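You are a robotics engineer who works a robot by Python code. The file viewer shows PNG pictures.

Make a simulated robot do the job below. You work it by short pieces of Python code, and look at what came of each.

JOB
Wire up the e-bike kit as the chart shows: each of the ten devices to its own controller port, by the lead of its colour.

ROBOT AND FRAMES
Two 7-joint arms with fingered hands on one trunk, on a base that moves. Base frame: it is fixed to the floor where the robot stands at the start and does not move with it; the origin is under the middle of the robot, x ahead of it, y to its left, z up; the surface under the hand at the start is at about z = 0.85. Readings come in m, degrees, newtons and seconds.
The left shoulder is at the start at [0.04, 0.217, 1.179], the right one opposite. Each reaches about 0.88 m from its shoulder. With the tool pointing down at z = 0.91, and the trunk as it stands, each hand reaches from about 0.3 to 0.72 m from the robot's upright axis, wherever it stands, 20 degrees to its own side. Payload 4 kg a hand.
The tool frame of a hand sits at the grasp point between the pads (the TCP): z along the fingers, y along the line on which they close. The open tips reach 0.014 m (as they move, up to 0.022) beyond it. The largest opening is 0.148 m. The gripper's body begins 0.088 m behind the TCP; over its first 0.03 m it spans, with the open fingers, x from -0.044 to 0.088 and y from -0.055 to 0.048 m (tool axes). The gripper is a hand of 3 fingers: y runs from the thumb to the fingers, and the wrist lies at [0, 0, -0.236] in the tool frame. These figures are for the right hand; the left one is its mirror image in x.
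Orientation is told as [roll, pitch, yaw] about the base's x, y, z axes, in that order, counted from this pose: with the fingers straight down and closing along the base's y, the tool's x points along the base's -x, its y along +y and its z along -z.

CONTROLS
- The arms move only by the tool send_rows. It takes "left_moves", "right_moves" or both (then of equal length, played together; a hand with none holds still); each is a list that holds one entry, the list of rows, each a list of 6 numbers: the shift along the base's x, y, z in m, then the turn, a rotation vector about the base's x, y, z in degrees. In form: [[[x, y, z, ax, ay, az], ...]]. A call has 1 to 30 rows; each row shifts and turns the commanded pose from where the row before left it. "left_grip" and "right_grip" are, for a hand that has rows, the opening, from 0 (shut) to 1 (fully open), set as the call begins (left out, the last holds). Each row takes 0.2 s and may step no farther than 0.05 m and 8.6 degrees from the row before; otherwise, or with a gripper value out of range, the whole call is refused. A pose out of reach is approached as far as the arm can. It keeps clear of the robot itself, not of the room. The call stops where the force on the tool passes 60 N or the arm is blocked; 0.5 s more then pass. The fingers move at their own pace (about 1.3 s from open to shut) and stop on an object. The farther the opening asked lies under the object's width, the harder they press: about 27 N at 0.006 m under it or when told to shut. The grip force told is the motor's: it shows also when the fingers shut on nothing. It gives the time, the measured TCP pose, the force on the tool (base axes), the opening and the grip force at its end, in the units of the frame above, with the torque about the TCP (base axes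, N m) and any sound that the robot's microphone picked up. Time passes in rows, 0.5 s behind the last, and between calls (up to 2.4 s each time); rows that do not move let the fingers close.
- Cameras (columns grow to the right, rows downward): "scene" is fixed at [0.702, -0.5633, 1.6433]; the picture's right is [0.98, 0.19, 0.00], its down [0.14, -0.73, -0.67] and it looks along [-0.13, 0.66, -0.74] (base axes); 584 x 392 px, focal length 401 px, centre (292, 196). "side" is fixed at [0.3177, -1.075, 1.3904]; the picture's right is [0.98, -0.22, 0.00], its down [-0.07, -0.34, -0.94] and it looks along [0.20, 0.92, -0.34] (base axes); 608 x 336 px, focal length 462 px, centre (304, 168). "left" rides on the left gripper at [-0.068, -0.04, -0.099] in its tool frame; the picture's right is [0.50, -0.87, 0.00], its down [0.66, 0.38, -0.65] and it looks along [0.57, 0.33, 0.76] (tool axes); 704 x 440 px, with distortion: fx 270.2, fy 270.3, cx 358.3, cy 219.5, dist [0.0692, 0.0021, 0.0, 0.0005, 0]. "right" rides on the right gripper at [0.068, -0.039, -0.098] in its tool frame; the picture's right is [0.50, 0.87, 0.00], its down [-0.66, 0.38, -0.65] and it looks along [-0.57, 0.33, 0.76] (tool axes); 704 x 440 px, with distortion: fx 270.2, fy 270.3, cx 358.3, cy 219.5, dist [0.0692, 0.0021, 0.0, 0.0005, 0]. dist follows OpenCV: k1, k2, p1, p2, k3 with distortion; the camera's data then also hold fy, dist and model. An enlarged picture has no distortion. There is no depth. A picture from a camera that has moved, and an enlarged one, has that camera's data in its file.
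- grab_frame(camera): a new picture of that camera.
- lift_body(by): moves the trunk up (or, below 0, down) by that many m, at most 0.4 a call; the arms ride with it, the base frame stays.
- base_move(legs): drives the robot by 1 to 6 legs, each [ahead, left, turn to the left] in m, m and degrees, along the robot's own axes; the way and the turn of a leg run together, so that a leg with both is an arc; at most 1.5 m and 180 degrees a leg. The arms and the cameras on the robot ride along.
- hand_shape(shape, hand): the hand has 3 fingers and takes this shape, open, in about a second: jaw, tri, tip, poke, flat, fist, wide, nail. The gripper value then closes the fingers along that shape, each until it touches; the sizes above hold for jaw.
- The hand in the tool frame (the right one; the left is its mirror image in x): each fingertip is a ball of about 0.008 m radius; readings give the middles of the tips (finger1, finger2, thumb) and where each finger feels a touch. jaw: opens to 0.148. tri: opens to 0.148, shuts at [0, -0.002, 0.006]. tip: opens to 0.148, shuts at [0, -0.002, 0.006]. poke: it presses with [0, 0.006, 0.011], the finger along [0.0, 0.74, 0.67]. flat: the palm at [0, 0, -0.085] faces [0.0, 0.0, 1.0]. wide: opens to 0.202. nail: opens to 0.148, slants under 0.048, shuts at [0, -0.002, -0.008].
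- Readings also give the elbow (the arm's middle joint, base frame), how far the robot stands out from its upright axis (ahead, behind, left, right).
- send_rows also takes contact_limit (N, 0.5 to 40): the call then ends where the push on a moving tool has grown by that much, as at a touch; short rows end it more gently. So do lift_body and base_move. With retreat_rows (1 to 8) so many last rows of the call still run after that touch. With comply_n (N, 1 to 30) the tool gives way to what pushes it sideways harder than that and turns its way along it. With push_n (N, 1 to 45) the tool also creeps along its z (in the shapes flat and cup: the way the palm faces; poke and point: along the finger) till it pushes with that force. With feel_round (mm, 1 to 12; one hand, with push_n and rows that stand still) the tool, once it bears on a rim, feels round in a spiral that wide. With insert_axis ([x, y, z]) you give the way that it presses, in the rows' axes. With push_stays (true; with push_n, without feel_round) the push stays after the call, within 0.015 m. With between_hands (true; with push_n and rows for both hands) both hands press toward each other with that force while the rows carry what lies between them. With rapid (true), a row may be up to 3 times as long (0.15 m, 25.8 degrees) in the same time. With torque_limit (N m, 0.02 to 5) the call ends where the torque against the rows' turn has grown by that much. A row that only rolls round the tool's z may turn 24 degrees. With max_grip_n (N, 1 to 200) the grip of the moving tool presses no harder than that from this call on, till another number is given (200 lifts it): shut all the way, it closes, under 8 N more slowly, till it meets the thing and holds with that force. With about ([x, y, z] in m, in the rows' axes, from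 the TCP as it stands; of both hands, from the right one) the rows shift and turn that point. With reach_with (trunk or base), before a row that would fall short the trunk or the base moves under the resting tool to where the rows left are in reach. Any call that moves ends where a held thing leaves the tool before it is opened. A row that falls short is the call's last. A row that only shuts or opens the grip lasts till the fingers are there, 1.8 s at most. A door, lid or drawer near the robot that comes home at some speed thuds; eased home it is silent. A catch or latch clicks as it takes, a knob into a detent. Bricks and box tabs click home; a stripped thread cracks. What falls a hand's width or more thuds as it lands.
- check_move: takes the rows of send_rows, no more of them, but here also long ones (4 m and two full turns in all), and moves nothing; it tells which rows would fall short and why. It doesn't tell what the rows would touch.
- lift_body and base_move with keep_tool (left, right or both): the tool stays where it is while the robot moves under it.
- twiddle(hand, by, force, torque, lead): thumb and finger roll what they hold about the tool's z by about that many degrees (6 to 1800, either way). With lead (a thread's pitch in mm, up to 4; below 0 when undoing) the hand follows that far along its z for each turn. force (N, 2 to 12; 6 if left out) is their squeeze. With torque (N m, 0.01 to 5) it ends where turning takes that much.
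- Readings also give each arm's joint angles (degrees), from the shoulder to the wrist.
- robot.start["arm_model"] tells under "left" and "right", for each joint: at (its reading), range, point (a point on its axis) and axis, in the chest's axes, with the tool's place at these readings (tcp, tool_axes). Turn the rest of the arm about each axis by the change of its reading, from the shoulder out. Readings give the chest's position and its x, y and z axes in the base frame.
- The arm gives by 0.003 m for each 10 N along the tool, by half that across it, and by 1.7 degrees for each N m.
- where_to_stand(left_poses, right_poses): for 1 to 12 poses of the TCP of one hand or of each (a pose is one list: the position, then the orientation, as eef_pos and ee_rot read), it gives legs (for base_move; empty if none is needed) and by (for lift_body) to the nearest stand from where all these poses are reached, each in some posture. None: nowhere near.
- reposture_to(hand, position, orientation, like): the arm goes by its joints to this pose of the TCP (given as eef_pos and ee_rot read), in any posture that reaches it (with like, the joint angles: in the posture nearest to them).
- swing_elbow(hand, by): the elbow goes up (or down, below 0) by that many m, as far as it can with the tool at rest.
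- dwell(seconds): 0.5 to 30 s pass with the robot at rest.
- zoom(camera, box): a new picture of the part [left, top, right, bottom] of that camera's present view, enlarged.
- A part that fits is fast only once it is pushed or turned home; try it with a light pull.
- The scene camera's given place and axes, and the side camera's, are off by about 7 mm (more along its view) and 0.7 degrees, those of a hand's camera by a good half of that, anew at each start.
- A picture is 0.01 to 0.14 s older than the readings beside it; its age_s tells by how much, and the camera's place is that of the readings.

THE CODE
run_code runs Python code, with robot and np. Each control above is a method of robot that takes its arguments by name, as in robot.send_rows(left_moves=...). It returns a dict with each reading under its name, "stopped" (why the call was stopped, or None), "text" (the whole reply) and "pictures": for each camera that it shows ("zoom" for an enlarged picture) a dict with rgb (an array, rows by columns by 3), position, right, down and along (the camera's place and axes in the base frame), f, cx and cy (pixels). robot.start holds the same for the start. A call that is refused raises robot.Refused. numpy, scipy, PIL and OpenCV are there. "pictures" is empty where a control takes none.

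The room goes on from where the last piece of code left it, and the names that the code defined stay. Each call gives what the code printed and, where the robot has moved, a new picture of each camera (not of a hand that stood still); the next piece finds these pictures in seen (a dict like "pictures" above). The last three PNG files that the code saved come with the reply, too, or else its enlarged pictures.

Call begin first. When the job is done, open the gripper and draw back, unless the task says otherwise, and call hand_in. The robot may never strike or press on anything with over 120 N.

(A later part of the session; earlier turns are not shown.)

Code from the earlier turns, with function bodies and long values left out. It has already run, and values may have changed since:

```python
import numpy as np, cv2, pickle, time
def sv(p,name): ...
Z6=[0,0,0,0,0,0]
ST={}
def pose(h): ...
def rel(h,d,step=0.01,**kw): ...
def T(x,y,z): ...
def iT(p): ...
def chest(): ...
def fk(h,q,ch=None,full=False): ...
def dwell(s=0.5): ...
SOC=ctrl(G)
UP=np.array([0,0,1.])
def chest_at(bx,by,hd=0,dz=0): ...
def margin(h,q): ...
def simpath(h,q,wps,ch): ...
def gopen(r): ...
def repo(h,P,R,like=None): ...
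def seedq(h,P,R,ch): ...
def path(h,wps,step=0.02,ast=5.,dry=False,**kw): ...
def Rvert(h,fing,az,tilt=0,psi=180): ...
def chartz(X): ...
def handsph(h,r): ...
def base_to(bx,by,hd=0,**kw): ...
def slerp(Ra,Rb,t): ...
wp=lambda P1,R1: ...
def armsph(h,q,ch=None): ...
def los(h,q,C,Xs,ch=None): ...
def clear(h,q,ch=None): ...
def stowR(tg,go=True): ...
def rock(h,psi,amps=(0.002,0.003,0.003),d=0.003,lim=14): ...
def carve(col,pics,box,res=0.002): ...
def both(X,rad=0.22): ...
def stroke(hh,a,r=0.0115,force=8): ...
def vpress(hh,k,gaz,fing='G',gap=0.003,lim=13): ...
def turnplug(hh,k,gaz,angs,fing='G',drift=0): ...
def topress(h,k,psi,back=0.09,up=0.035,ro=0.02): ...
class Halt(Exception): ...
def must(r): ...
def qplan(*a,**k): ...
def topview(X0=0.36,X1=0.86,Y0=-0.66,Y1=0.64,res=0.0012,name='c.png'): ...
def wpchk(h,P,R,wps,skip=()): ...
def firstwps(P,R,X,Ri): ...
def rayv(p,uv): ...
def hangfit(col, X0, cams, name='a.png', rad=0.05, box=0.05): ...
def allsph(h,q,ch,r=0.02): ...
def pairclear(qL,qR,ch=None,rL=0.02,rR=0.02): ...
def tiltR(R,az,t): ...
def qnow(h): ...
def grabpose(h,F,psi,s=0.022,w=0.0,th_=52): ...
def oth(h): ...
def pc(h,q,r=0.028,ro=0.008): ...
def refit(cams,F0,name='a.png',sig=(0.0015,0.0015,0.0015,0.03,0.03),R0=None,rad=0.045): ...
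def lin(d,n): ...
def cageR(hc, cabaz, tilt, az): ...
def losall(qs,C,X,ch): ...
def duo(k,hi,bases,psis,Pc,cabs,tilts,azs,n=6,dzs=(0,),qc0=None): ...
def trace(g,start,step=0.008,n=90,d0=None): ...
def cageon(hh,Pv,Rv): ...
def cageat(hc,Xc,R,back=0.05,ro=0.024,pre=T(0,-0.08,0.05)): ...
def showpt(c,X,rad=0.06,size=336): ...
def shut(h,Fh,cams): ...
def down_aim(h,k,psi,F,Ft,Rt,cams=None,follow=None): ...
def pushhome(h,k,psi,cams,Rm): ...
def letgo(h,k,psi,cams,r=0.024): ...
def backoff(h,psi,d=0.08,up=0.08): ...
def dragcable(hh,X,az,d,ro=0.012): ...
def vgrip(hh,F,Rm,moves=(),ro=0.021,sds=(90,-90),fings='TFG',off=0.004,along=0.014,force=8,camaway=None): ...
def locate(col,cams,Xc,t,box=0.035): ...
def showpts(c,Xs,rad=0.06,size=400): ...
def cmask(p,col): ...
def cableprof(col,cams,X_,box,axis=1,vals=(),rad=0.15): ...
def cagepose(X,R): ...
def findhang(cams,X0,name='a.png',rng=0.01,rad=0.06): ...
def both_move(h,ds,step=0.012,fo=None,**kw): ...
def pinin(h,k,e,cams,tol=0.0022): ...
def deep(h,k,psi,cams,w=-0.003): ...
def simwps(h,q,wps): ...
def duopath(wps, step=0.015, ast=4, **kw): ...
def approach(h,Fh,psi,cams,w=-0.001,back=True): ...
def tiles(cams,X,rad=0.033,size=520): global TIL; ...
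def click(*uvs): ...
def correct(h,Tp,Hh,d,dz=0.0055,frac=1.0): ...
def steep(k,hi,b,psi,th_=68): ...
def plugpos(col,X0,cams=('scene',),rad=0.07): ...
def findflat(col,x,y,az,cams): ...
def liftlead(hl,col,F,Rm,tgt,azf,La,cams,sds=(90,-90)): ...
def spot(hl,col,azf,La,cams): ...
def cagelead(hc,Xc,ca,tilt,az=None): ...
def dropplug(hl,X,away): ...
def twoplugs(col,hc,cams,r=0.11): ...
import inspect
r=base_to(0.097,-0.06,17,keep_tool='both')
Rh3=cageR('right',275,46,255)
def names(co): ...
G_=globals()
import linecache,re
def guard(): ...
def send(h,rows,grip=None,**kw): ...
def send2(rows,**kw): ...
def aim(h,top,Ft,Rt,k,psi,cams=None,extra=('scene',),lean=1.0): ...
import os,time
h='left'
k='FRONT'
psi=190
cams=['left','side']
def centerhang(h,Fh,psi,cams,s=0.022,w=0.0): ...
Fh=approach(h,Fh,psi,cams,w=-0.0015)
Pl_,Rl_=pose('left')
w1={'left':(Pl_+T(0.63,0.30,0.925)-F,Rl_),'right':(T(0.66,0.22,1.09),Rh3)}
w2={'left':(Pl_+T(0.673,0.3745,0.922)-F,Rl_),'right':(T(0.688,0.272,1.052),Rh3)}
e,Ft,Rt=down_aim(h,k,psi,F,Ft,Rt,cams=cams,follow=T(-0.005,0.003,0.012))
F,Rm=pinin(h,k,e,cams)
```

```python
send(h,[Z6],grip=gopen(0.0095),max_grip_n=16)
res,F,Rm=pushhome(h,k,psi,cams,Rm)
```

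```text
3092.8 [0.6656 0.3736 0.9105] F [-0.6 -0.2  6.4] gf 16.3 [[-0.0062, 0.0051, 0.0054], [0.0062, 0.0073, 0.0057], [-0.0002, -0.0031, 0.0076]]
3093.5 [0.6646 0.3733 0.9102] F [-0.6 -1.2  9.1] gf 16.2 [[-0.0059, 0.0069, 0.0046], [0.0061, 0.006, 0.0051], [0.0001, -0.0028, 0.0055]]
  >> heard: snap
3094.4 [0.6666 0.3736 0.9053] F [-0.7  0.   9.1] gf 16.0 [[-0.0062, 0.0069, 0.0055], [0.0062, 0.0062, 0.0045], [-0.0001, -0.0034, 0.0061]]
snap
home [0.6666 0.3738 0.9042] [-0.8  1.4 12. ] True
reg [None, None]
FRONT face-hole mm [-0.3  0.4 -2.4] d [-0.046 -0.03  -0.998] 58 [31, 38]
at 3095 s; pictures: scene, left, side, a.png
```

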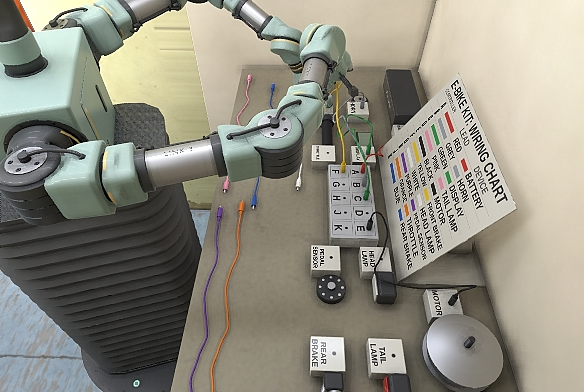

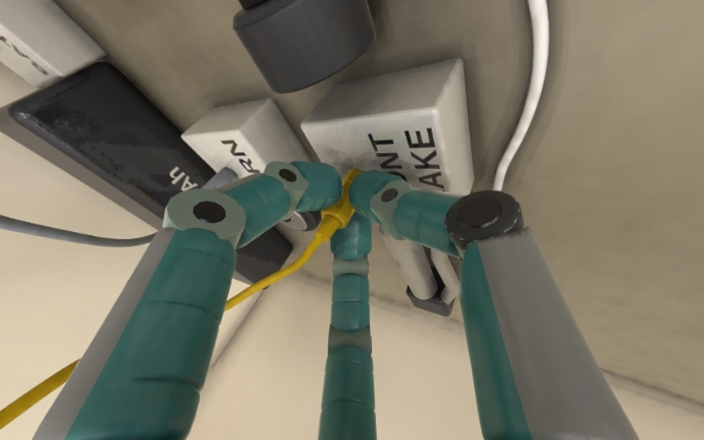

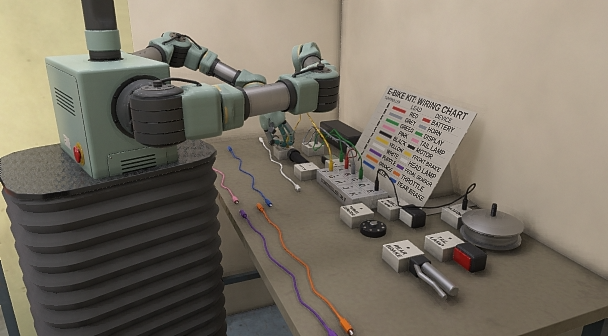

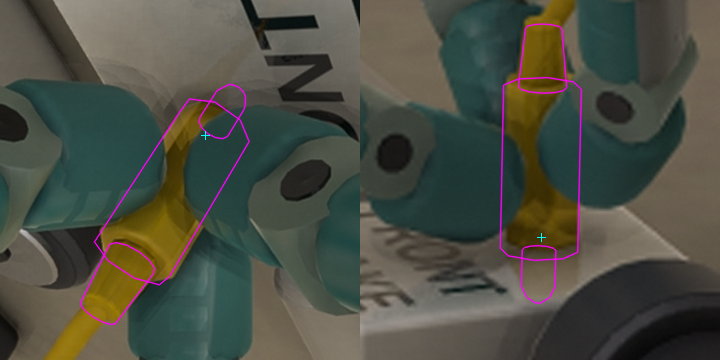

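```python
letgo(h,k,psi,cams,r=0.024)
backoff(h,psi,d=0.05,up=0.07); print(clear(h,qnow(h)))
```

```text
unloaded [0.5 1.2 4.2]
[1.4 0.4 3.2] [None, None, [-0.005, -0.0257, 0.0146]]
FRONT face-hole mm [ 0.2 -0.5  0.4] d [ 0.019  0.04  -0.999] 117 [86, 54]
(0.066, 'wall')
at 3107 s; pictures: scene, left, side, a.png
```

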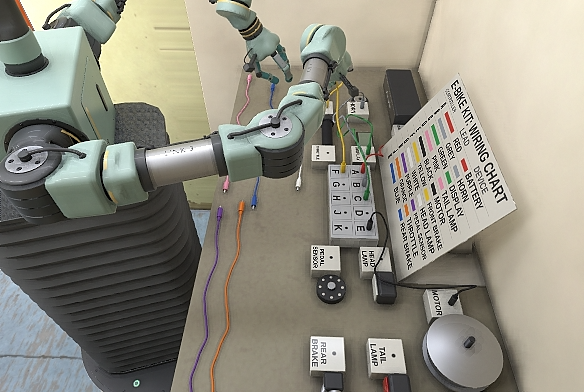

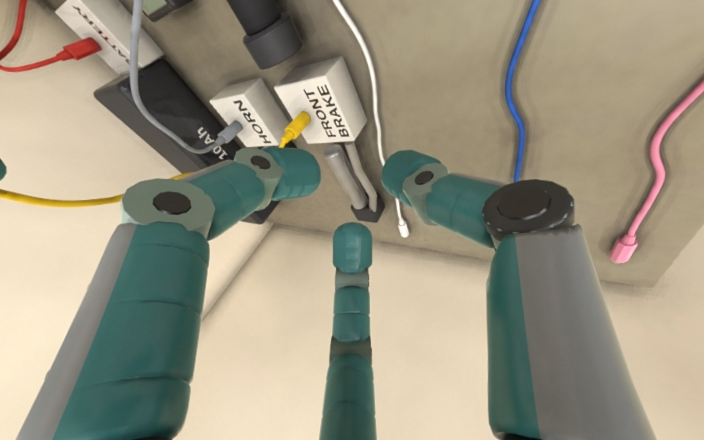

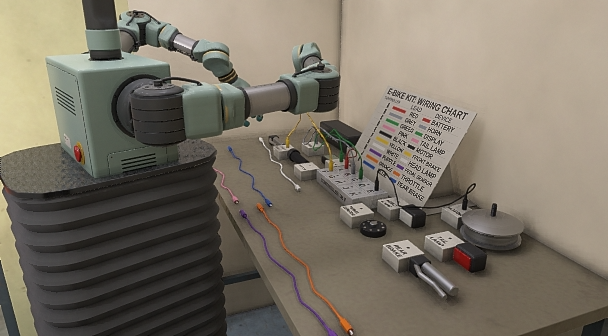

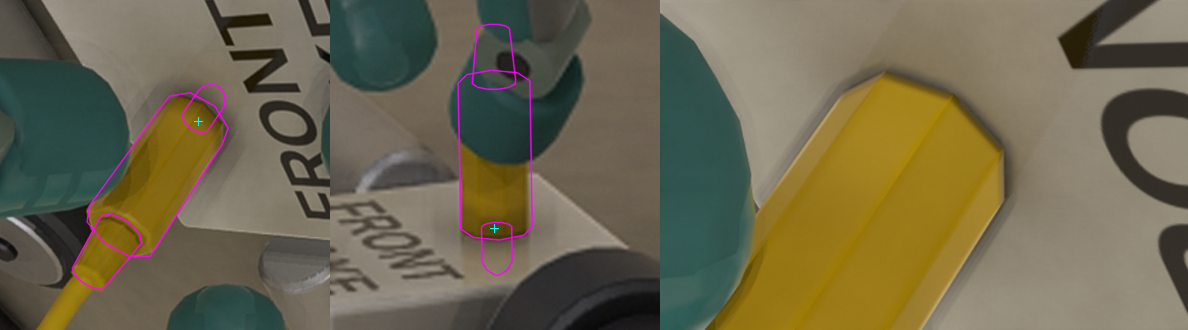

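```python
Rrel=cageR('right',275,28,235); tg=T(0.755,0.25,1.05)
print(simwps('right',qnow('right'),[(T(0.72,0.26,1.06),Rrel),(tg,Rrel),(tg-0.1*Rrel[:,2],Rrel)]))
must(path('right',[(T(0.72,0.26,1.06),Rrel),(tg,Rrel)],step=0.006,contact_limit=2.5))
send('right',[Z6]*6,grip=gopen(0.05)); dwell(1)
sv(np.hstack([showpts(c,[T(0.74,0.23,1.0)],0.14,380) for c in ('left','side','right')]),'a.png')
```

```text
([array([  99.,   -9.,  -93.,   39., -108.,   78.,   39.]), array([  97.,  -16.,  -92.,   17., -104.,   79.,   22.]), array([ 107.,   -1.,  -93.,   46., -105.,   85.,   36.])], np.float64(0.0003), 7, (0.227, 'cableF'))
sim [  97.  -16.  -92.   17. -104.   79.   22.] 0.0003 7 (0.227, 'cableF')
at 3115 s; pictures: scene, right, side, a.png
```

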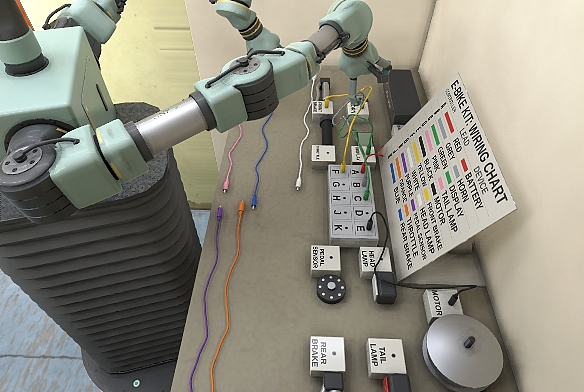

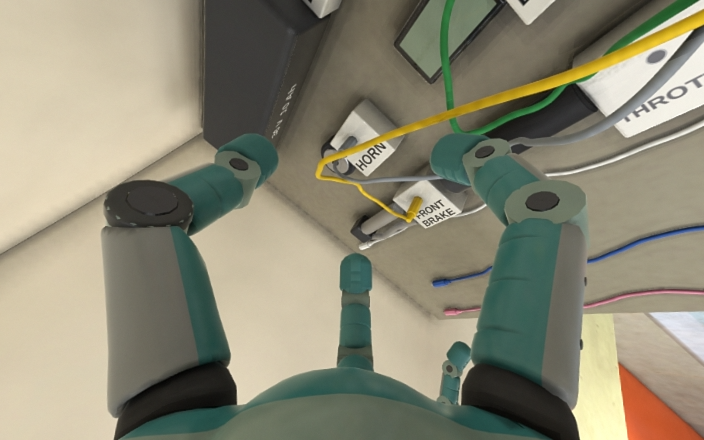

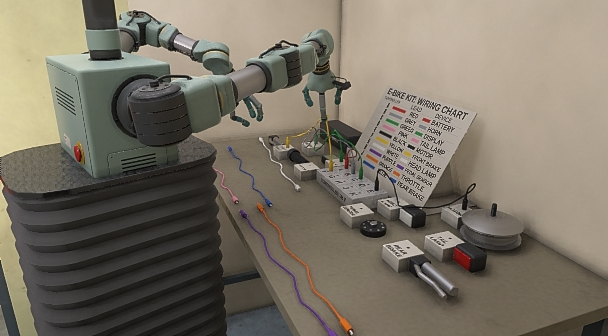

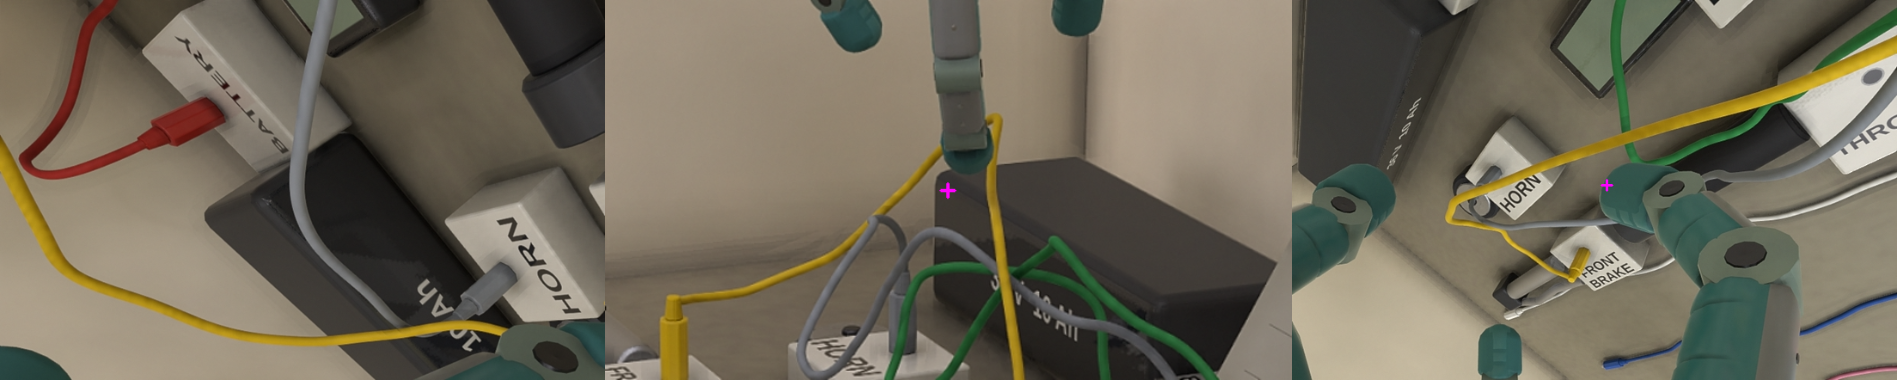

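```python
must(rel('right',-0.10*Rrel[:,2],step=0.006,contact_limit=1.8)); dwell()
must(path('right',[(T(0.58,0.02,1.16),cageR('right',275,25,250))],step=0.02,contact_limit=4)); dwell()
print(qnow('right').round(0))
sv(np.hstack([showpt('side',T(0.73,0.2,0.95),0.2,520),showpt('scene',T(0.73,0.2,0.95),0.2,520)]),'a.png')
```

```text
sim [ 113.   35.  -87.  109. -103.   91.   61.] 0.0001 32 (0.313, 'table')
[ 113.   35.  -85.  110. -104.   92.   62.]
at 3132 s; pictures: scene, right, side, a.png
```

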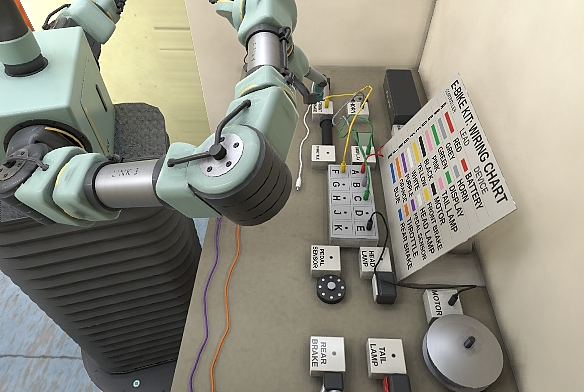

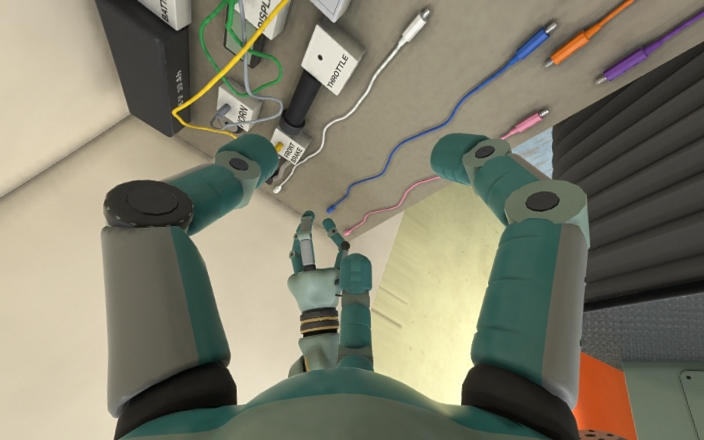

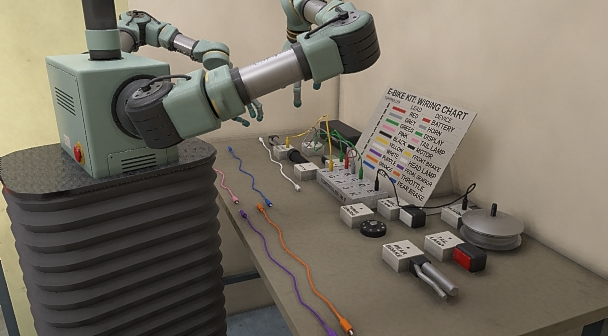

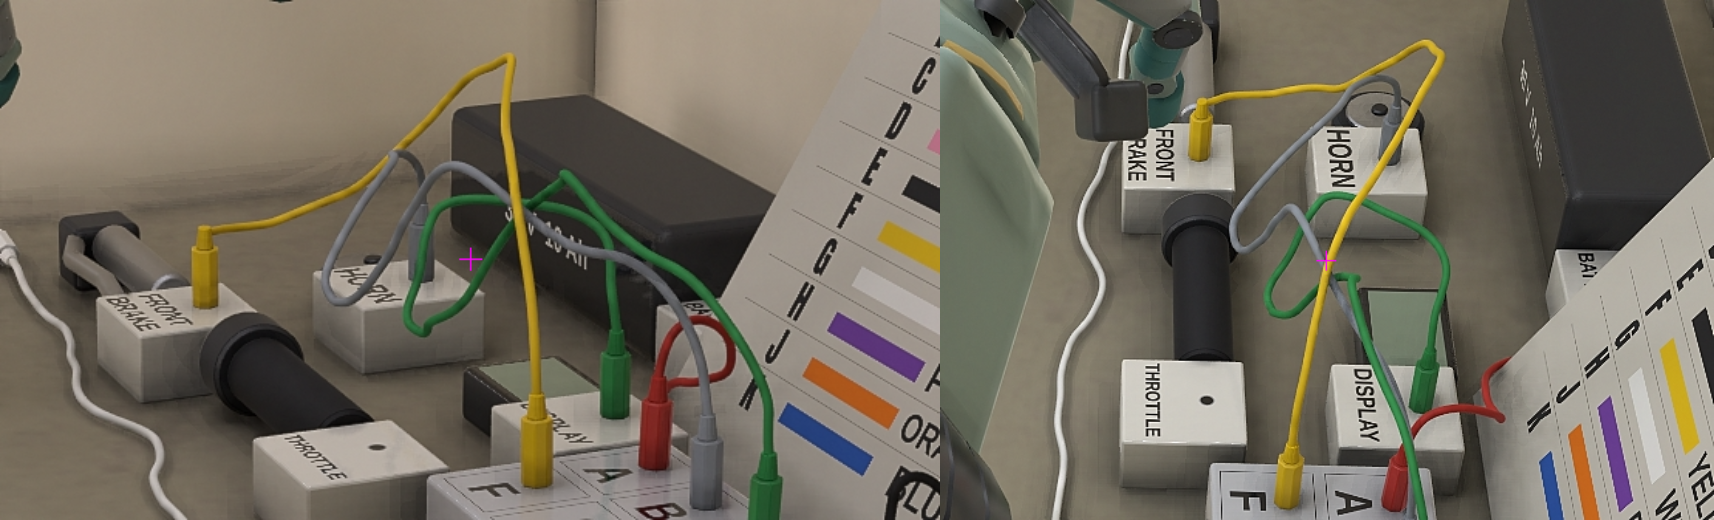

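```python
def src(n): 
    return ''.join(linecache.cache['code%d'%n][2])
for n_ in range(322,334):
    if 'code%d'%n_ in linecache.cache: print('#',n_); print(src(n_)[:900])
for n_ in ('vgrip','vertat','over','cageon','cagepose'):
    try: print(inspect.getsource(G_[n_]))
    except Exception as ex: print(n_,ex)
```

```text
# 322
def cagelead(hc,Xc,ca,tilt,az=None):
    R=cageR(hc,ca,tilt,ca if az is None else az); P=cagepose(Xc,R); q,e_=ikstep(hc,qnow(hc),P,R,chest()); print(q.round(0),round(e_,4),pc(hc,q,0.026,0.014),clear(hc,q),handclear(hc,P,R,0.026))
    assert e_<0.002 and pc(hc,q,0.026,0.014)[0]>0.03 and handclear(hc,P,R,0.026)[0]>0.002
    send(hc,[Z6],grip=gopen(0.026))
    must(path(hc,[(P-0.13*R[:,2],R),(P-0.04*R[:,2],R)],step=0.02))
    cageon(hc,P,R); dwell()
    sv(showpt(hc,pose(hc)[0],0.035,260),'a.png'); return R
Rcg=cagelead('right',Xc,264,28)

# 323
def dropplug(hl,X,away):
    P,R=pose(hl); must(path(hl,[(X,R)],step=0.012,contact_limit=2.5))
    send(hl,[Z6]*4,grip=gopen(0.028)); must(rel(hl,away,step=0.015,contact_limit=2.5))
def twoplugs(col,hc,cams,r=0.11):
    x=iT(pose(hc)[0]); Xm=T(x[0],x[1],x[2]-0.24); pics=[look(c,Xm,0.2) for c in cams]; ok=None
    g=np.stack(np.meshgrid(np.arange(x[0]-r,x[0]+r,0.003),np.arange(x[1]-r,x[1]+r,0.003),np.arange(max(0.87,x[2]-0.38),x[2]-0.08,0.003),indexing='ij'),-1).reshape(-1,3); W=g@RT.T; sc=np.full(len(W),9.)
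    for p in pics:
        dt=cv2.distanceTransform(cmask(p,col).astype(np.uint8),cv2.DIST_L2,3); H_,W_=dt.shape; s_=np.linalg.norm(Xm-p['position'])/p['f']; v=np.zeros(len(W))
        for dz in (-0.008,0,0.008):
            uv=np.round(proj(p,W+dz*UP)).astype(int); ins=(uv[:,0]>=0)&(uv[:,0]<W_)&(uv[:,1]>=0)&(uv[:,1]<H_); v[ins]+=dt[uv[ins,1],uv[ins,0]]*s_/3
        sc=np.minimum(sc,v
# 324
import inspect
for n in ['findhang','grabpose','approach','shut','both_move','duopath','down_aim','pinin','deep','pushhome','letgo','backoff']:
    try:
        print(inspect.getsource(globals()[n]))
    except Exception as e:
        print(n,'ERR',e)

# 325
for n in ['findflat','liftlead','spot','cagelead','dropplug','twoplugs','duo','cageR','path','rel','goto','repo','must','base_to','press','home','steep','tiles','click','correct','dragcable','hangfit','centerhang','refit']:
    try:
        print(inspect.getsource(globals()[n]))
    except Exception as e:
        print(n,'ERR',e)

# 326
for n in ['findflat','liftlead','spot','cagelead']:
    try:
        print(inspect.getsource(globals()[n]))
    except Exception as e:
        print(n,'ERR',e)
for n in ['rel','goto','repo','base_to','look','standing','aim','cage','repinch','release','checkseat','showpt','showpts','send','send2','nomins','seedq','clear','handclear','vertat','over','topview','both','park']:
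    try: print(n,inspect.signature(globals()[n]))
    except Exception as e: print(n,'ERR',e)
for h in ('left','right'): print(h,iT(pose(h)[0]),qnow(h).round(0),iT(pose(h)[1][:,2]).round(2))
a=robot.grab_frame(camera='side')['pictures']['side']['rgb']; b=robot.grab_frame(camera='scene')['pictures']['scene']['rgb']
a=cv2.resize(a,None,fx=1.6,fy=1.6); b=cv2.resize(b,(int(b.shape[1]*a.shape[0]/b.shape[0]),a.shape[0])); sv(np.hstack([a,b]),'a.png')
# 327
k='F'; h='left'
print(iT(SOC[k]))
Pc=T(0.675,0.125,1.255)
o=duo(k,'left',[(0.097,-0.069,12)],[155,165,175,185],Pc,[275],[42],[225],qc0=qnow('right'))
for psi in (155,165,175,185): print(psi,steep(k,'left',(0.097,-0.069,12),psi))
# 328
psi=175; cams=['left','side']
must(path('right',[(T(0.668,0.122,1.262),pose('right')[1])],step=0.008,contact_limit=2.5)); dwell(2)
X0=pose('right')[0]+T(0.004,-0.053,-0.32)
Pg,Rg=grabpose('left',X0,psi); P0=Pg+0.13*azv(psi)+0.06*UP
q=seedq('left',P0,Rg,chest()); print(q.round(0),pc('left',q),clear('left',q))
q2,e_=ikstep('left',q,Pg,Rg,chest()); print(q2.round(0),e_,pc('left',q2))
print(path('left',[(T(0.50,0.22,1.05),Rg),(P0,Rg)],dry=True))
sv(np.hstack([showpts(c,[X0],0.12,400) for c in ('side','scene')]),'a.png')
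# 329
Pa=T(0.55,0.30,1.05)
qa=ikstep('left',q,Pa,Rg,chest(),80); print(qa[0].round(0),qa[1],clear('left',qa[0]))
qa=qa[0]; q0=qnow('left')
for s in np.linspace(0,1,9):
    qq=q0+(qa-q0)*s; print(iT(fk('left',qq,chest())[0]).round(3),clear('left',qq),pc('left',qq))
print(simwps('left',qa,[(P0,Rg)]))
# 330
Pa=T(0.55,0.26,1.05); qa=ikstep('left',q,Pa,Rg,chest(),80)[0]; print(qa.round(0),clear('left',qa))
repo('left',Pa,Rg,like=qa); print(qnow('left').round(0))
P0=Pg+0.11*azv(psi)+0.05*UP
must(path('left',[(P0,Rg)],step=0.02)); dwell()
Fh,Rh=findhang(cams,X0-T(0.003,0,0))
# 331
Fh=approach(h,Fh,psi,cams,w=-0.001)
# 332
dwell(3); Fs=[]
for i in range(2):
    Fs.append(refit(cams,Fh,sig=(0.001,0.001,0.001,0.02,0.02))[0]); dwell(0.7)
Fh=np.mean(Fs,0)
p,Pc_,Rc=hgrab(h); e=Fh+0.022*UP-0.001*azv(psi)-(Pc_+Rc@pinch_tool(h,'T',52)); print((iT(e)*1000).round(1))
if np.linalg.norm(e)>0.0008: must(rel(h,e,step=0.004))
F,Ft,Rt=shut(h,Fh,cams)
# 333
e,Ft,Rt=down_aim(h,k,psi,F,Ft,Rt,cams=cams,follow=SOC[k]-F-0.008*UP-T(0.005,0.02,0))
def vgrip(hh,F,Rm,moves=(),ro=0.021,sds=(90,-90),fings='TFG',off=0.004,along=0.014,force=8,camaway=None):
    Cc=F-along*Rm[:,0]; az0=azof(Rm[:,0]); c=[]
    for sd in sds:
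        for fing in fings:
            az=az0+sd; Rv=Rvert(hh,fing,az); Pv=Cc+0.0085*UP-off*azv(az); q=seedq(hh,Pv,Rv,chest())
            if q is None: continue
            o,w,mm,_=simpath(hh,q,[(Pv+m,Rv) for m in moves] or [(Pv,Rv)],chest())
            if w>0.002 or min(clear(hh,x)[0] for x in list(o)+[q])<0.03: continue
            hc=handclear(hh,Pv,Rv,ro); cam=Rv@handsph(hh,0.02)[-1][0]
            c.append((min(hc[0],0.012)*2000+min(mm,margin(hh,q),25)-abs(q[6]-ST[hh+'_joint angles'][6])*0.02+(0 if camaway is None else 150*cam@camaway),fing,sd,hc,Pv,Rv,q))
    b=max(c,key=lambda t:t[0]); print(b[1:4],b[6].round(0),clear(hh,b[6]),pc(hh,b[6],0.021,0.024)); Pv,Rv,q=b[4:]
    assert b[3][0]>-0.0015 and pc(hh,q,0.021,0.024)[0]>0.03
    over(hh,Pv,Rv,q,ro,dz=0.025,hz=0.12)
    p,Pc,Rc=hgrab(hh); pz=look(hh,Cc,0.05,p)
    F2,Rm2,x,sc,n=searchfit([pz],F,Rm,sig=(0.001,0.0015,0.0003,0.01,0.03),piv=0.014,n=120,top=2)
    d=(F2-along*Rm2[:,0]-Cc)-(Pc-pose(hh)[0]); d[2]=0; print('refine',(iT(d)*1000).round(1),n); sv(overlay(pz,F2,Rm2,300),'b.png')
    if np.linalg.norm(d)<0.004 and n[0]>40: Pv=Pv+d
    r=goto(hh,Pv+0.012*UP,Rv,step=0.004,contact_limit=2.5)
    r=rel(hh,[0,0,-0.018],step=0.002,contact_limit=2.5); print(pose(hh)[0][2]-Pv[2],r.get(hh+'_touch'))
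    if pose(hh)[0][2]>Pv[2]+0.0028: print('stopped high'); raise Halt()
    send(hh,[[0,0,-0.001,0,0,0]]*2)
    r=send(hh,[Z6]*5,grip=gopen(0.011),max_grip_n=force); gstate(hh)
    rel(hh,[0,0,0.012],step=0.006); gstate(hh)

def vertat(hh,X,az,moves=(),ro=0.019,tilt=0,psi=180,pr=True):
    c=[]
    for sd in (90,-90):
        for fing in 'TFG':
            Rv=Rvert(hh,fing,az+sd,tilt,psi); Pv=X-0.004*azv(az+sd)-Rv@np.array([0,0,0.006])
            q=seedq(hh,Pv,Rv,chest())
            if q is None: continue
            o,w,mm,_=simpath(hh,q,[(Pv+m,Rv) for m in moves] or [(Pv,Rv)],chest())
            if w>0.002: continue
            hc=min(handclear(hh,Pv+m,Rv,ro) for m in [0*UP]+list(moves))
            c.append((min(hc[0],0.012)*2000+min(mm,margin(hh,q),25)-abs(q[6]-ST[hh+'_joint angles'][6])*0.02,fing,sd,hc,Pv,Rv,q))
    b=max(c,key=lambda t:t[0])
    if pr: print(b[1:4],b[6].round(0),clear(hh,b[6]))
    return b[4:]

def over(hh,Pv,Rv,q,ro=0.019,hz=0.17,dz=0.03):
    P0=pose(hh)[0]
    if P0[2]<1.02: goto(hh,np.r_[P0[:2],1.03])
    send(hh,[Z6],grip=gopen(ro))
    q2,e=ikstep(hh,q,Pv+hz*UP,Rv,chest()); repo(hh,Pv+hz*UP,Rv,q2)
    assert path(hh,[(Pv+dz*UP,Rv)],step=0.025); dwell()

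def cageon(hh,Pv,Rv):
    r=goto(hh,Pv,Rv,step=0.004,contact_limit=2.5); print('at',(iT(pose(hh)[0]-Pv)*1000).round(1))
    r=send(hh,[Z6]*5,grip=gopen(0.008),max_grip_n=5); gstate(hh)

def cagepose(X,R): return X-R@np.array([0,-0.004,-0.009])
at 3132 s; pictures: none, as the robot has not moved
```

```python
t0=time.time()
print('D'); o=duo('D','right',[(0.097,-0.05,0),(0.097,-0.05,-12),(0.097,-0.15,-5)],[180,195],T(0.74,-0.09,1.21),[85],[42],[135,110],n=6)
print('TAIL'); o=duo('TAIL','right',[(0.097,-0.05,-12),(0.097,-0.15,-5),(0.097,-0.15,-15),(0.097,-0.25,-10)],[170,185,200],T(0.77,-0.27,1.05),[85],[44],[135,105],n=8)
print(time.time()-t0)
```

```text
D
50.3 (0.097, -0.05, 0) 0 180 (85, 42, 135) [98, 5, -119, 81, -138, 67, -105] [111, 15, -88, 72, -102, 73, -144] (0.134, 'cableE') (0.307, 'table') (0.064, 'Tk2', 'arm') (0.019, 'rf2k1') (0.0011, 'Ttip', 'ctrl')
50.0 (0.097, -0.05, 0) 0 195 (85, 42, 135) [96, 12, -117, 84, -136, 57, -118] [111, 15, -88, 72, -102, 73, -144] (0.125, 'cableE') (0.307, 'table') (0.063, 'Tk2', 'arm') (0.018, 'rTk1') (0.0011, 'Ttip', 'ctrl')
47.0 (0.097, -0.05, -12) 0 195 (85, 42, 135) [86, -1, -101, 70, -138, 63, -138] [107, 32, -80, 86, -117, 84, -139] (0.125, 'cableE') (0.284, 'cableFRONT') (0.063, 'Tk2', 'arm') (0.018, 'rTk1') (0.0011, 'Ttip', 'ctrl')
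43.2 (0.097, -0.05, -12) 0 180 (85, 42, 110) [89, -6, -105, 66, -142, 71, -124] [109, 31, -85, 71, -90, 80, -153] (0.134, 'cableE') (0.249, 'back') (0.077, 'Tk2', 'arm') (0.019, 'rf2k1') (0.0011, 'Ttip', 'ctrl')
41.5 (0.097, -0.15, -5) 0 195 (85, 42, 135) [84, -6, -97, 64, -145, 70, -136] [112, 35, -89, 83, -101, 75, -149] (0.125, 'cableE') (0.301, 'table') (0.063, 'Tk2', 'arm') (0.018, 'rTk1') (0.0011, 'Ttip', 'ctrl')
35.8 (0.097, -0.15, -5) 0 180 (85, 42, 135) [85, -13, -100, 57, -148, 79, -125] [112, 35, -89, 83, -101, 75, -149] (0.134, 'cableE') (0.301, 'table') (0.066, 'Tk2', 'arm') (0.019, 'rf2k1') (0.0011, 'Ttip', 'ctrl')
TAIL
48.3 (0.097, -0.15, -15) 0 185 (85, 44, 105) [91, 16, -111, 70, -123, 48, -142] [90, 27, -83, 69, -93, 64, -150] (0.144, 'REAR') (0.176, 'cableF') (0.082, 'Ttip', 'f1base') (0.018, 'rTk1') (0.0007, 'Ttip', 'TAIL')
48.1 (0.097, -0.05, -12) 0 200 (85, 44, 135) [64, 26, -50, 62, -139, 75, 150] [91, 8, -85, 67, -129, 65, -125] (0.098, 'table') (0.188, 'cableF') (0.078, 'cam', 'arm') (0.011, 'rTk1') (0.0007, 'Ttip', 'TAIL')
47.8 (0.097, -0.25, -10) 0 200 (85, 44, 135) [91, 16, -109, 74, -120, 46, -150] [89, 34, -82, 90, -125, 66, -133] (0.144, 'rearbrake') (0.194, 'cableF') (0.078, 'cam', 'arm') (0.011, 'rTk1') (0.0007, 'Ttip', 'TAIL')
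45.9 (0.097, -0.15, -15) 0 170 (85, 44, 105) [93, 11, -115, 70, -131, 57, -123] [90, 27, -83, 69, -93, 64, -150] (0.144, 'REAR') (0.176, 'cableF') (0.062, 'cam', 'arm') (0.016, 'rf2k1') (0.0007, 'Ttip', 'TAIL')
44.7 (0.097, -0.15, -5) 0 200 (85, 44, 135) [99, 31, -125, 79, -105, 31, -153] [90, 13, -83, 74, -126, 65, -131] (0.144, 'rearbrake') (0.196, 'cableF') (0.078, 'cam', 'arm') (0.011, 'rTk1') (0.0007, 'Ttip', 'TAIL')
44.1 (0.097, -0.05, -12) 0 185 (85, 44, 105) [94, 27, -118, 69, -108, 38, -153] [91, 6, -84, 47, -91, 64, -154] (0.144, 'REAR') (0.186, 'cableE') (0.082, 'Ttip', 'f1base') (0.018, 'rTk1') (0.0007, 'Ttip', 'TAIL')
43.9 (0.097, -0.15, -5) 0 185 (85, 44, 135) [94, 30, -114, 83, -131, 50, -132] [90, 13, -83, 74, -126, 65, -131] (0.144, 'REAR') (0.196, 'cableF') (0.044, 'cam', 'arm') (0.018, 'rTk1') (0.0007, 'Ttip', 'TAIL')
43.9 (0.097, -0.25, -10) 0 185 (85, 44, 135) [94, 11, -114, 75, -131, 53, -126] [89, 34, -82, 90, -125, 66, -133] (0.144, 'REAR') (0.194, 'cableF') (0.044, 'cam', 'arm') (0.018, 'rTk1') (0.0007, 'Ttip', 'TAIL')
1.7959496974945068
at 3132 s; pictures: none, as the robot has not moved
```

```python
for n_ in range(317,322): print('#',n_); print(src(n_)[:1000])
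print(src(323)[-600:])
Rls=cageR('left',85,28,100)
for b in [(0.0,-0.02,0),(0.0,0.05,0),(-0.03,0.05,5),(0.0,0.1,-5)]:
    ch=chest_at(*b); print(b)
    for Pq in (T(0.42,0.08,0.96),T(0.45,0.05,1.28)):
        q=seedq('left',Pq,Rls,ch); print('  L',None if q is None else (q.round(0),round(margin('left',q)),clear('left',q,ch)))
    for fing in 'TFG':
      for sd in (0,180):
        Rv=Rvert('right',fing,sd); q=seedq('right',T(0.40,0.054,0.866),Rv,ch)
        if q is not None:
            o,w_,mm,_=simpath('right',q,[(T(0.45,-0.12,1.04),Rv)],ch); print('  R',fing,sd,q.round(0),round(margin('right',q)),mm,w_,iT(Rv@handsph('right',0.02)[-1][0]).round(2))
```

```text
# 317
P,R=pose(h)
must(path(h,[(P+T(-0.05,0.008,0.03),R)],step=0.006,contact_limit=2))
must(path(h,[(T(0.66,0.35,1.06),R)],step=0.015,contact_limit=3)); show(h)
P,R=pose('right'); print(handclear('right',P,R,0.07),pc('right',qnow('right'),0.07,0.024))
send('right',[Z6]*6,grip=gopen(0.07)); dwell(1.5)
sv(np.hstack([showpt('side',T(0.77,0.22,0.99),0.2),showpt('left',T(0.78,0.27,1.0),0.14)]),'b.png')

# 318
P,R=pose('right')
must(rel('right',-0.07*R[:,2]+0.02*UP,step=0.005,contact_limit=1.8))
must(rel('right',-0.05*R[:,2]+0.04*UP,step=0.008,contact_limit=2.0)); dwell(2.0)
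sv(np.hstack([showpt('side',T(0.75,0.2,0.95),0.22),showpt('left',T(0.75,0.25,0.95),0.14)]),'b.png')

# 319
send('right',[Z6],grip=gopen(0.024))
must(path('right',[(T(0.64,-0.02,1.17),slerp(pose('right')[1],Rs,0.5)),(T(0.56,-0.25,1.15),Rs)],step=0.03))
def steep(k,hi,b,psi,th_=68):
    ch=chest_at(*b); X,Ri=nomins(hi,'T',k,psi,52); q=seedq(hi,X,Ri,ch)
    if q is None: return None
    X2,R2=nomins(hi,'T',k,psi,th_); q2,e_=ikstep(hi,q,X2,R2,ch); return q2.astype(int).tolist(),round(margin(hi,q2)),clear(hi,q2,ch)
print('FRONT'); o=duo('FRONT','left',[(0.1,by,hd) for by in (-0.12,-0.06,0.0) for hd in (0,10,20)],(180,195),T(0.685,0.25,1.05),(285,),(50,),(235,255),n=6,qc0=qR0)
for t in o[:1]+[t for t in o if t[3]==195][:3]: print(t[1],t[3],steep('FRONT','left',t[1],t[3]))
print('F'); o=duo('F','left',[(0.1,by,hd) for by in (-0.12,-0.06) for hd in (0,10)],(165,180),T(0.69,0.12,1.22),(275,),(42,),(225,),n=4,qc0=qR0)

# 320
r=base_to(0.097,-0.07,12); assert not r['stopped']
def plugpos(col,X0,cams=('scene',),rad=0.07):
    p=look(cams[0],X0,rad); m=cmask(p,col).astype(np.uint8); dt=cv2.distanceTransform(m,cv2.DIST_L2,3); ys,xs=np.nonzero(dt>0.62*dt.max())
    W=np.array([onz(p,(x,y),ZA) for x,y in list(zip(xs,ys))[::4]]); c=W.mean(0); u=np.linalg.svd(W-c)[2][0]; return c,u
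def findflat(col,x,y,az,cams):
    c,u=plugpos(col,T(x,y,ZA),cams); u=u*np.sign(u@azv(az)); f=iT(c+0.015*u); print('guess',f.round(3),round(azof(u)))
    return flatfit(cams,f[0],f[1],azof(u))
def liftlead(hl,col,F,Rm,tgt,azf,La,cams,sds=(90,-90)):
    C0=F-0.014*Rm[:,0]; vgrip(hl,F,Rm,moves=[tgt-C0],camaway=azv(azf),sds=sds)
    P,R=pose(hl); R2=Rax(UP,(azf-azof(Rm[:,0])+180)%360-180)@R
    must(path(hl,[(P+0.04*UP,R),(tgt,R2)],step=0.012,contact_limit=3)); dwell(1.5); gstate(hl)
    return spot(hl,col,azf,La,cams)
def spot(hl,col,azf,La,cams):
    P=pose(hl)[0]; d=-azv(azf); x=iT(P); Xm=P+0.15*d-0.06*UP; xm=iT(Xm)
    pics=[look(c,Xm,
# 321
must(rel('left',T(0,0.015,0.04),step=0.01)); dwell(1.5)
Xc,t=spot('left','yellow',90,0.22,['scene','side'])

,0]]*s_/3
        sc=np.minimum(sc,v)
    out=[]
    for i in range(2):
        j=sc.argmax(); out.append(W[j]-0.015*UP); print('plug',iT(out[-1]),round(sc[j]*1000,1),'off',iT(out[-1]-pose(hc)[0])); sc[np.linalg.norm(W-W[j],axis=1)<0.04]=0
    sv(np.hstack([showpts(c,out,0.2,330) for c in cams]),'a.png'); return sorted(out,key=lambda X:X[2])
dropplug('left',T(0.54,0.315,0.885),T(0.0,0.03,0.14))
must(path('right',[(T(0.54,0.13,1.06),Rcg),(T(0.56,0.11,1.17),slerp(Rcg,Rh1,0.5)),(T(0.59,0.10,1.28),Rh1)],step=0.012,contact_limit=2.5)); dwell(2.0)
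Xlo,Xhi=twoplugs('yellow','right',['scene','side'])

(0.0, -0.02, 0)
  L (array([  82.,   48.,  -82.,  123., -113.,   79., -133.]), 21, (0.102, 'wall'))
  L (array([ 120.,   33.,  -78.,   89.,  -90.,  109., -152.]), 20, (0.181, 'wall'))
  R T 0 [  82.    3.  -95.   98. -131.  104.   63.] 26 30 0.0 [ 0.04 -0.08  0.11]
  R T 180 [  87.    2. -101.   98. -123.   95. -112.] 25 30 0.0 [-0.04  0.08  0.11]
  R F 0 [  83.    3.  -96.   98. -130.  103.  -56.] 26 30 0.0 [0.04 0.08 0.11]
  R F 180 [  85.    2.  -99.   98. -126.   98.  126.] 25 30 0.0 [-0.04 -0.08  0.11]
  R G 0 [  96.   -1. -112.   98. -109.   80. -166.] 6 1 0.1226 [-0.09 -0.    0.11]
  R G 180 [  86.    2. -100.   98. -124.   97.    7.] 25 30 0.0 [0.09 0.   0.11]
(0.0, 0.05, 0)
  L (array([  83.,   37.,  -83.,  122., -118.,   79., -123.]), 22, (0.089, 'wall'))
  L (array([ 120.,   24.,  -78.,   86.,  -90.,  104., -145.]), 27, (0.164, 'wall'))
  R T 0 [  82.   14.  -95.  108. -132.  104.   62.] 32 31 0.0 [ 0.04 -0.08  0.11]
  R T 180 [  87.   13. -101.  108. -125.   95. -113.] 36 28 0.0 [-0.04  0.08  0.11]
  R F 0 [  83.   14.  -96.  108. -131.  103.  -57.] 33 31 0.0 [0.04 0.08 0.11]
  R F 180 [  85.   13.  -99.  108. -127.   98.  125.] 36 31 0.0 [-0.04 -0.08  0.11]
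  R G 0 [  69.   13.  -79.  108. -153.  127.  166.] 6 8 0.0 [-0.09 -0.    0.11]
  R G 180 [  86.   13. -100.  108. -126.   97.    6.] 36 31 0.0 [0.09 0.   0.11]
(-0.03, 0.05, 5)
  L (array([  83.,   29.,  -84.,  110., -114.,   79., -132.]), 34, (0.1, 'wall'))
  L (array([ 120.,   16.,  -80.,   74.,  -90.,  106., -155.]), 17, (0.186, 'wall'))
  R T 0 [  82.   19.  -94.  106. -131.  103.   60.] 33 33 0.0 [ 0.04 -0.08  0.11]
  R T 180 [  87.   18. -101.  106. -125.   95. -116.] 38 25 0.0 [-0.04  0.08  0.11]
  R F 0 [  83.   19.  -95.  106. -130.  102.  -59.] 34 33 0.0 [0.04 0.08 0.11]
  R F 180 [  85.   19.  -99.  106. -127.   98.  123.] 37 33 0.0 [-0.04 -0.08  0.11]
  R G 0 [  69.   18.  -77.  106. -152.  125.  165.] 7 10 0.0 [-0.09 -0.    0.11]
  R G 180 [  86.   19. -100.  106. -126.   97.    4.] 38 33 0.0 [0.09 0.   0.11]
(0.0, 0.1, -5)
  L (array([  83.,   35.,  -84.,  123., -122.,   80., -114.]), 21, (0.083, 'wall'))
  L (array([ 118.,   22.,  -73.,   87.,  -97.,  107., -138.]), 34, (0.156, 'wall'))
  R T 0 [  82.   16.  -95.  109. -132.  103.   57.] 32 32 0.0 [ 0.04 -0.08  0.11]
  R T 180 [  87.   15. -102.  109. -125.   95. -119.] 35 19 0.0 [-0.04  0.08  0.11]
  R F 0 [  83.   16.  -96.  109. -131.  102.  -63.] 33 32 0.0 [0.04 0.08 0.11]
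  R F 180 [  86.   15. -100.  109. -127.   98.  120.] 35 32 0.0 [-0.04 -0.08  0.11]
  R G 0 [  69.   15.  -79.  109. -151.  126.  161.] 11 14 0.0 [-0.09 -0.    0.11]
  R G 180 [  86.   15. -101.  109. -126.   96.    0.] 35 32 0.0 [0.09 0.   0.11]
at 3132 s; pictures: none, as the robot has not moved
```

```python
must(path('right',[(T(0.56,-0.15,1.16),cageR('right',275,15,250))],step=0.03))
must(path('left',[(T(0.57,0.30,1.10),slerp(pose('left')[1],Rls,0.5)),(T(0.60,0.24,1.16),Rls)],step=0.025,contact_limit=5))
r=base_to(0.0,0.0,0); assert not r['stopped']
for hh in ('left','right'): print(hh,iT(pose(hh)[0]),qnow(hh).round(0),clear(hh,qnow(hh)))
F,Rm=findflat('pink',0.40,0.05,-90,['scene','side'])
```

```text
sim [ 121.   55.  -91.  117. -100.  107.   42.] 0.0 27 (0.31, 'table')
sim [ 112.   32.  -96.   67.  -85.  108. -171.] 0.1435 1 (0.098, 'wall')
NOT MOVED left hand would fall short: row 2 (row 2: joint 7 at its end (1 is at the shoulder); short by 0.088 m and 20.0 degrees; another posture of the arm reaches the last pose; with reach_with the robot looks for a place from which the rows are in reach)
left fingertips at the last pose, as now bent (base frame): [[0.566, 0.315, 1.165], [0.565, 0.352, 1.146], [0.53, 0.33, 1.151]]
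Traceback (most recent call last):
  File "code379", line 2, in <module>
    must(path('left',[(T(0.57,0.30,1.10),slerp(pose('left')[1],Rls,0.5)),(T(0.60,0.24,1.16),Rls)],step=0.025,contact_limit=5))
    ~~~~^^^^^^^^^^^^^^^^^^^^^^^^^^^^^^^^^^^^^^^^^^^^^^^^^^^^^^^^^^^^^^^^^^^^^^^^^^^^^^^^^^^^^^^^^^^^^^^^^^^^^^^^^^^^^^^^^^^^^^
  File "code202", line 5, in must
    if not ok: raise Halt()
               ^^^^^^^^^^^^
Halt
at 3134 s; pictures: scene, right, side
```

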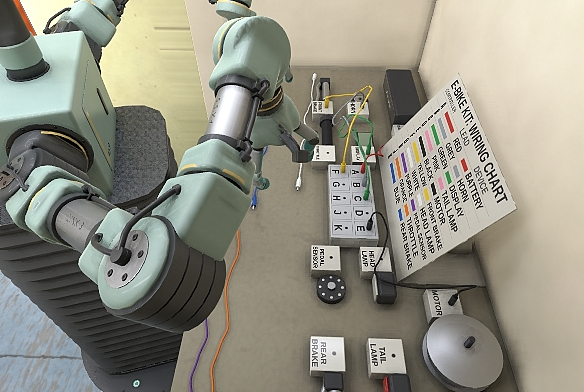

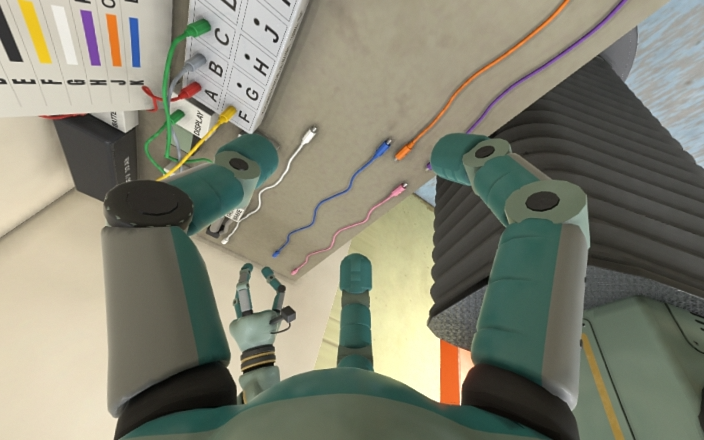

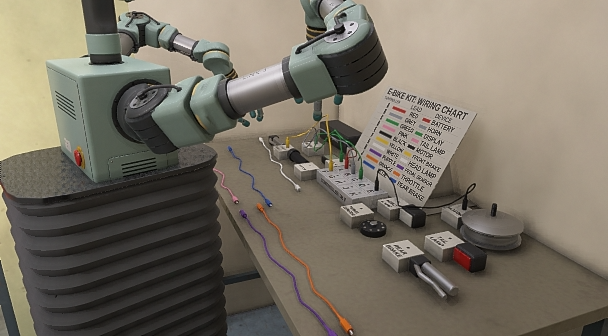

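```python
Rls=cageR('left',265,28,100)
print('D'); o=duo('D','right',[(0.097,-0.05,0),(0.097,-0.05,-12),(0.097,-0.12,-8)],[180,195],T(0.74,-0.09,1.21),[265],[42],[135,110],n=6)
print('TAIL'); o=duo('TAIL','right',[(0.097,-0.05,-12),(0.097,-0.12,-8),(0.097,-0.15,-15),(0.097,-0.25,-10)],[170,185,200],T(0.77,-0.28,1.05),[265],[44],[135,105],n=8)
for b in [(0.0,0.0,0)]:
    ch=chest_at(*b); print(b)
    for Pq in (T(0.42,0.08,0.96),T(0.45,0.05,1.28)):
        q=seedq('left',Pq,Rls,ch); print('  L',None if q is None else (q.round(0),round(margin('left',q)),clear('left',q,ch)))
q=seedq('left',T(0.58,0.26,1.14),Rls,chest()); print(q.round(0),clear('left',q),qnow('left').round(0))
```

```text
D
52.1 (0.097, -0.05, 0) 0 180 (265, 42, 135) [98, 5, -119, 81, -138, 67, -105] [98, 12, -64, 72, -129, 94, 26] (0.134, 'cableE') (0.274, 'table') (0.078, 'f2k2', 'arm') (0.019, 'rf2k1') (0.0011, 'Ttip', 'ctrl')
52.1 (0.097, -0.05, 0) 0 195 (265, 42, 135) [96, 12, -117, 84, -136, 57, -118] [98, 12, -64, 72, -129, 94, 26] (0.125, 'cableE') (0.274, 'table') (0.084, 'f2l2', 'arm') (0.018, 'rTk1') (0.0011, 'Ttip', 'ctrl')
49.1 (0.097, -0.05, -12) 0 195 (265, 42, 135) [86, -1, -101, 70, -138, 63, -138] [98, 29, -63, 86, -132, 99, 32] (0.125, 'cableE') (0.246, 'cableFRONT') (0.084, 'f2l2', 'arm') (0.018, 'rTk1') (0.0011, 'Ttip', 'ctrl')
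44.3 (0.097, -0.12, -8) 0 195 (265, 42, 135) [84, -5, -96, 65, -144, 69, -138] [97, 33, -62, 86, -127, 97, 26] (0.125, 'cableE') (0.263, 'cableFRONT') (0.084, 'f2l2', 'arm') (0.018, 'rTk1') (0.0011, 'Ttip', 'ctrl')
43.2 (0.097, -0.05, -12) 0 180 (265, 42, 135) [89, -6, -105, 66, -142, 71, -124] [98, 29, -63, 86, -132, 99, 32] (0.134, 'cableE') (0.246, 'cableFRONT') (0.078, 'f2k2', 'arm') (0.019, 'rf2k1') (0.0011, 'Ttip', 'ctrl')
38.1 (0.097, -0.12, -8) 0 180 (265, 42, 135) [85, -12, -99, 59, -148, 78, -127] [97, 33, -62, 86, -127, 97, 26] (0.134, 'cableE') (0.263, 'cableFRONT') (0.078, 'f2k2', 'arm') (0.019, 'rf2k1') (0.0011, 'Ttip', 'ctrl')
TAIL
51.7 (0.097, -0.12, -8) 0 185 (265, 44, 105) [92, 29, -112, 78, -127, 48, -139] [83, 7, -62, 52, -114, 79, 19] (0.144, 'REAR') (0.163, 'cableF') (0.075, 'f1tip', 'f1base') (0.018, 'rTk1') (0.0007, 'Ttip', 'TAIL')
51.7 (0.097, -0.15, -15) 0 185 (265, 44, 105) [91, 16, -111, 70, -123, 48, -142] [80, 23, -60, 68, -116, 80, 25] (0.144, 'REAR') (0.135, 'cableF') (0.075, 'f1tip', 'f1base') (0.018, 'rTk1') (0.0007, 'Ttip', 'TAIL')
51.7 (0.097, -0.25, -10) 0 185 (265, 44, 105) [94, 11, -114, 75, -131, 53, -126] [80, 28, -61, 69, -110, 83, 16] (0.144, 'REAR') (0.157, 'cableF') (0.075, 'f1tip', 'f1base') (0.018, 'rTk1') (0.0007, 'Ttip', 'TAIL')
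48.1 (0.097, -0.05, -12) 0 200 (265, 44, 135) [64, 26, -50, 62, -139, 75, 150] [94, 6, -90, 65, -124, 62, 56] (0.098, 'table') (0.201, 'cableF') (0.082, 'f1k1', 'f1base') (0.011, 'rTk1') (0.0007, 'Ttip', 'TAIL')
47.8 (0.097, -0.25, -10) 0 200 (265, 44, 135) [91, 16, -109, 74, -120, 46, -150] [84, 32, -72, 89, -131, 73, 42] (0.144, 'rearbrake') (0.172, 'cableF') (0.082, 'f1k1', 'f1base') (0.011, 'rTk1') (0.0007, 'Ttip', 'TAIL')
47.5 (0.097, -0.05, -12) 0 170 (265, 44, 105) [92, 25, -112, 71, -129, 53, -132] [89, 4, -76, 45, -100, 68, 24] (0.144, 'REAR') (0.18, 'cableF') (0.056, 'f1k2', 'arm') (0.016, 'rf2k1') (0.0007, 'Ttip', 'TAIL')
47.5 (0.097, -0.12, -8) 0 170 (265, 44, 105) [94, 24, -116, 79, -136, 58, -120] [83, 7, -62, 52, -114, 79, 19] (0.144, 'REAR') (0.163, 'cableF') (0.056, 'f1k2', 'arm') (0.016, 'rf2k1') (0.0007, 'Ttip', 'TAIL')
47.5 (0.097, -0.15, -15) 0 170 (265, 44, 105) [93, 11, -115, 70, -131, 57, -123] [80, 23, -60, 68, -116, 80, 25] (0.144, 'REAR') (0.135, 'cableF') (0.056, 'f1k2', 'arm') (0.016, 'rf2k1') (0.0007, 'Ttip', 'TAIL')
(0.0, 0.0, 0)
  L (array([  67.,   41.,  -62.,  123., -126.,   98.,   41.]), 21, (0.113, 'wall'))
  L (array([ 111.,   27.,  -62.,   89., -107.,  122.,   28.]), 42, (0.19, 'wall'))
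[ 100.   36.  -75.   73. -105.  119.  -19.] (0.119, 'wall') [ 122.   51. -126.  118. -124.   68. -135.]
at 3134 s; pictures: none, as the robot has not moved
```

```python
def safe_repo(hh,P,R,q=None,zmin=None):
    q=seedq(hh,P,R,chest()) if q is None else q; q0=qnow(hh); cs=[];ps=[];zs=[]
    for s in np.linspace(0,1,11):
        qq=q0+(q-q0)*s; cs.append(clear(hh,qq)); ps.append(pc(hh,qq,0.03,0.03)); zs.append(fk(hh,qq,chest())[0][2])
    print('repo',q.round(0),min(cs),min(ps),round(min(zs),3)); assert min(cs)[0]>0.03 and min(ps)[0]>0.04
    repo(hh,P,R,like=q)
must(path('left',[(T(0.56,0.28,1.12),pose('left')[1])],step=0.025,contact_limit=5))
safe_repo('left',T(0.58,0.26,1.14),Rls)
r=base_to(0.0,0.0,0); assert not r['stopped']
for hh in ('left','right'): print(hh,iT(pose(hh)[0]),qnow(hh).round(0),clear(hh,qnow(hh)))
must(path('right',[(T(0.47,-0.22,1.14),pose('right')[1])],step=0.03))
F,Rm=findflat('pink',0.40,0.05,-90,['scene','side'])
```

```text
sim [ 130.   41. -117.  113. -112.   79. -139.] 0.0 25 (0.115, 'wall')
repo [ 100.   36.  -74.   73. -105.  119.  -19.] (0.115, 'wall') (0.268, 'cam', 'f2k2') 1.12
base [-0.0024  0.0013 -0.1   ]
left [0.5504 0.1677 1.1395] [ 101.   37.  -76.   74. -103.  118.  -18.] (0.137, 'wall')
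right [ 0.4104 -0.2207  1.1595] [ 122.   55.  -90.  117. -100.  110.   41.] (0.431, 'table')
sim [ 118.   50.  -93.  106. -103.  106.   35.] 0.0 33 (0.393, 'table')
guess [0.401 0.044 0.857] -92
flat [0.4015 0.0412 0.8578] -90.5 143 [100, 56]
at 3147 s; pictures: scene, right, left, side, a.png
```

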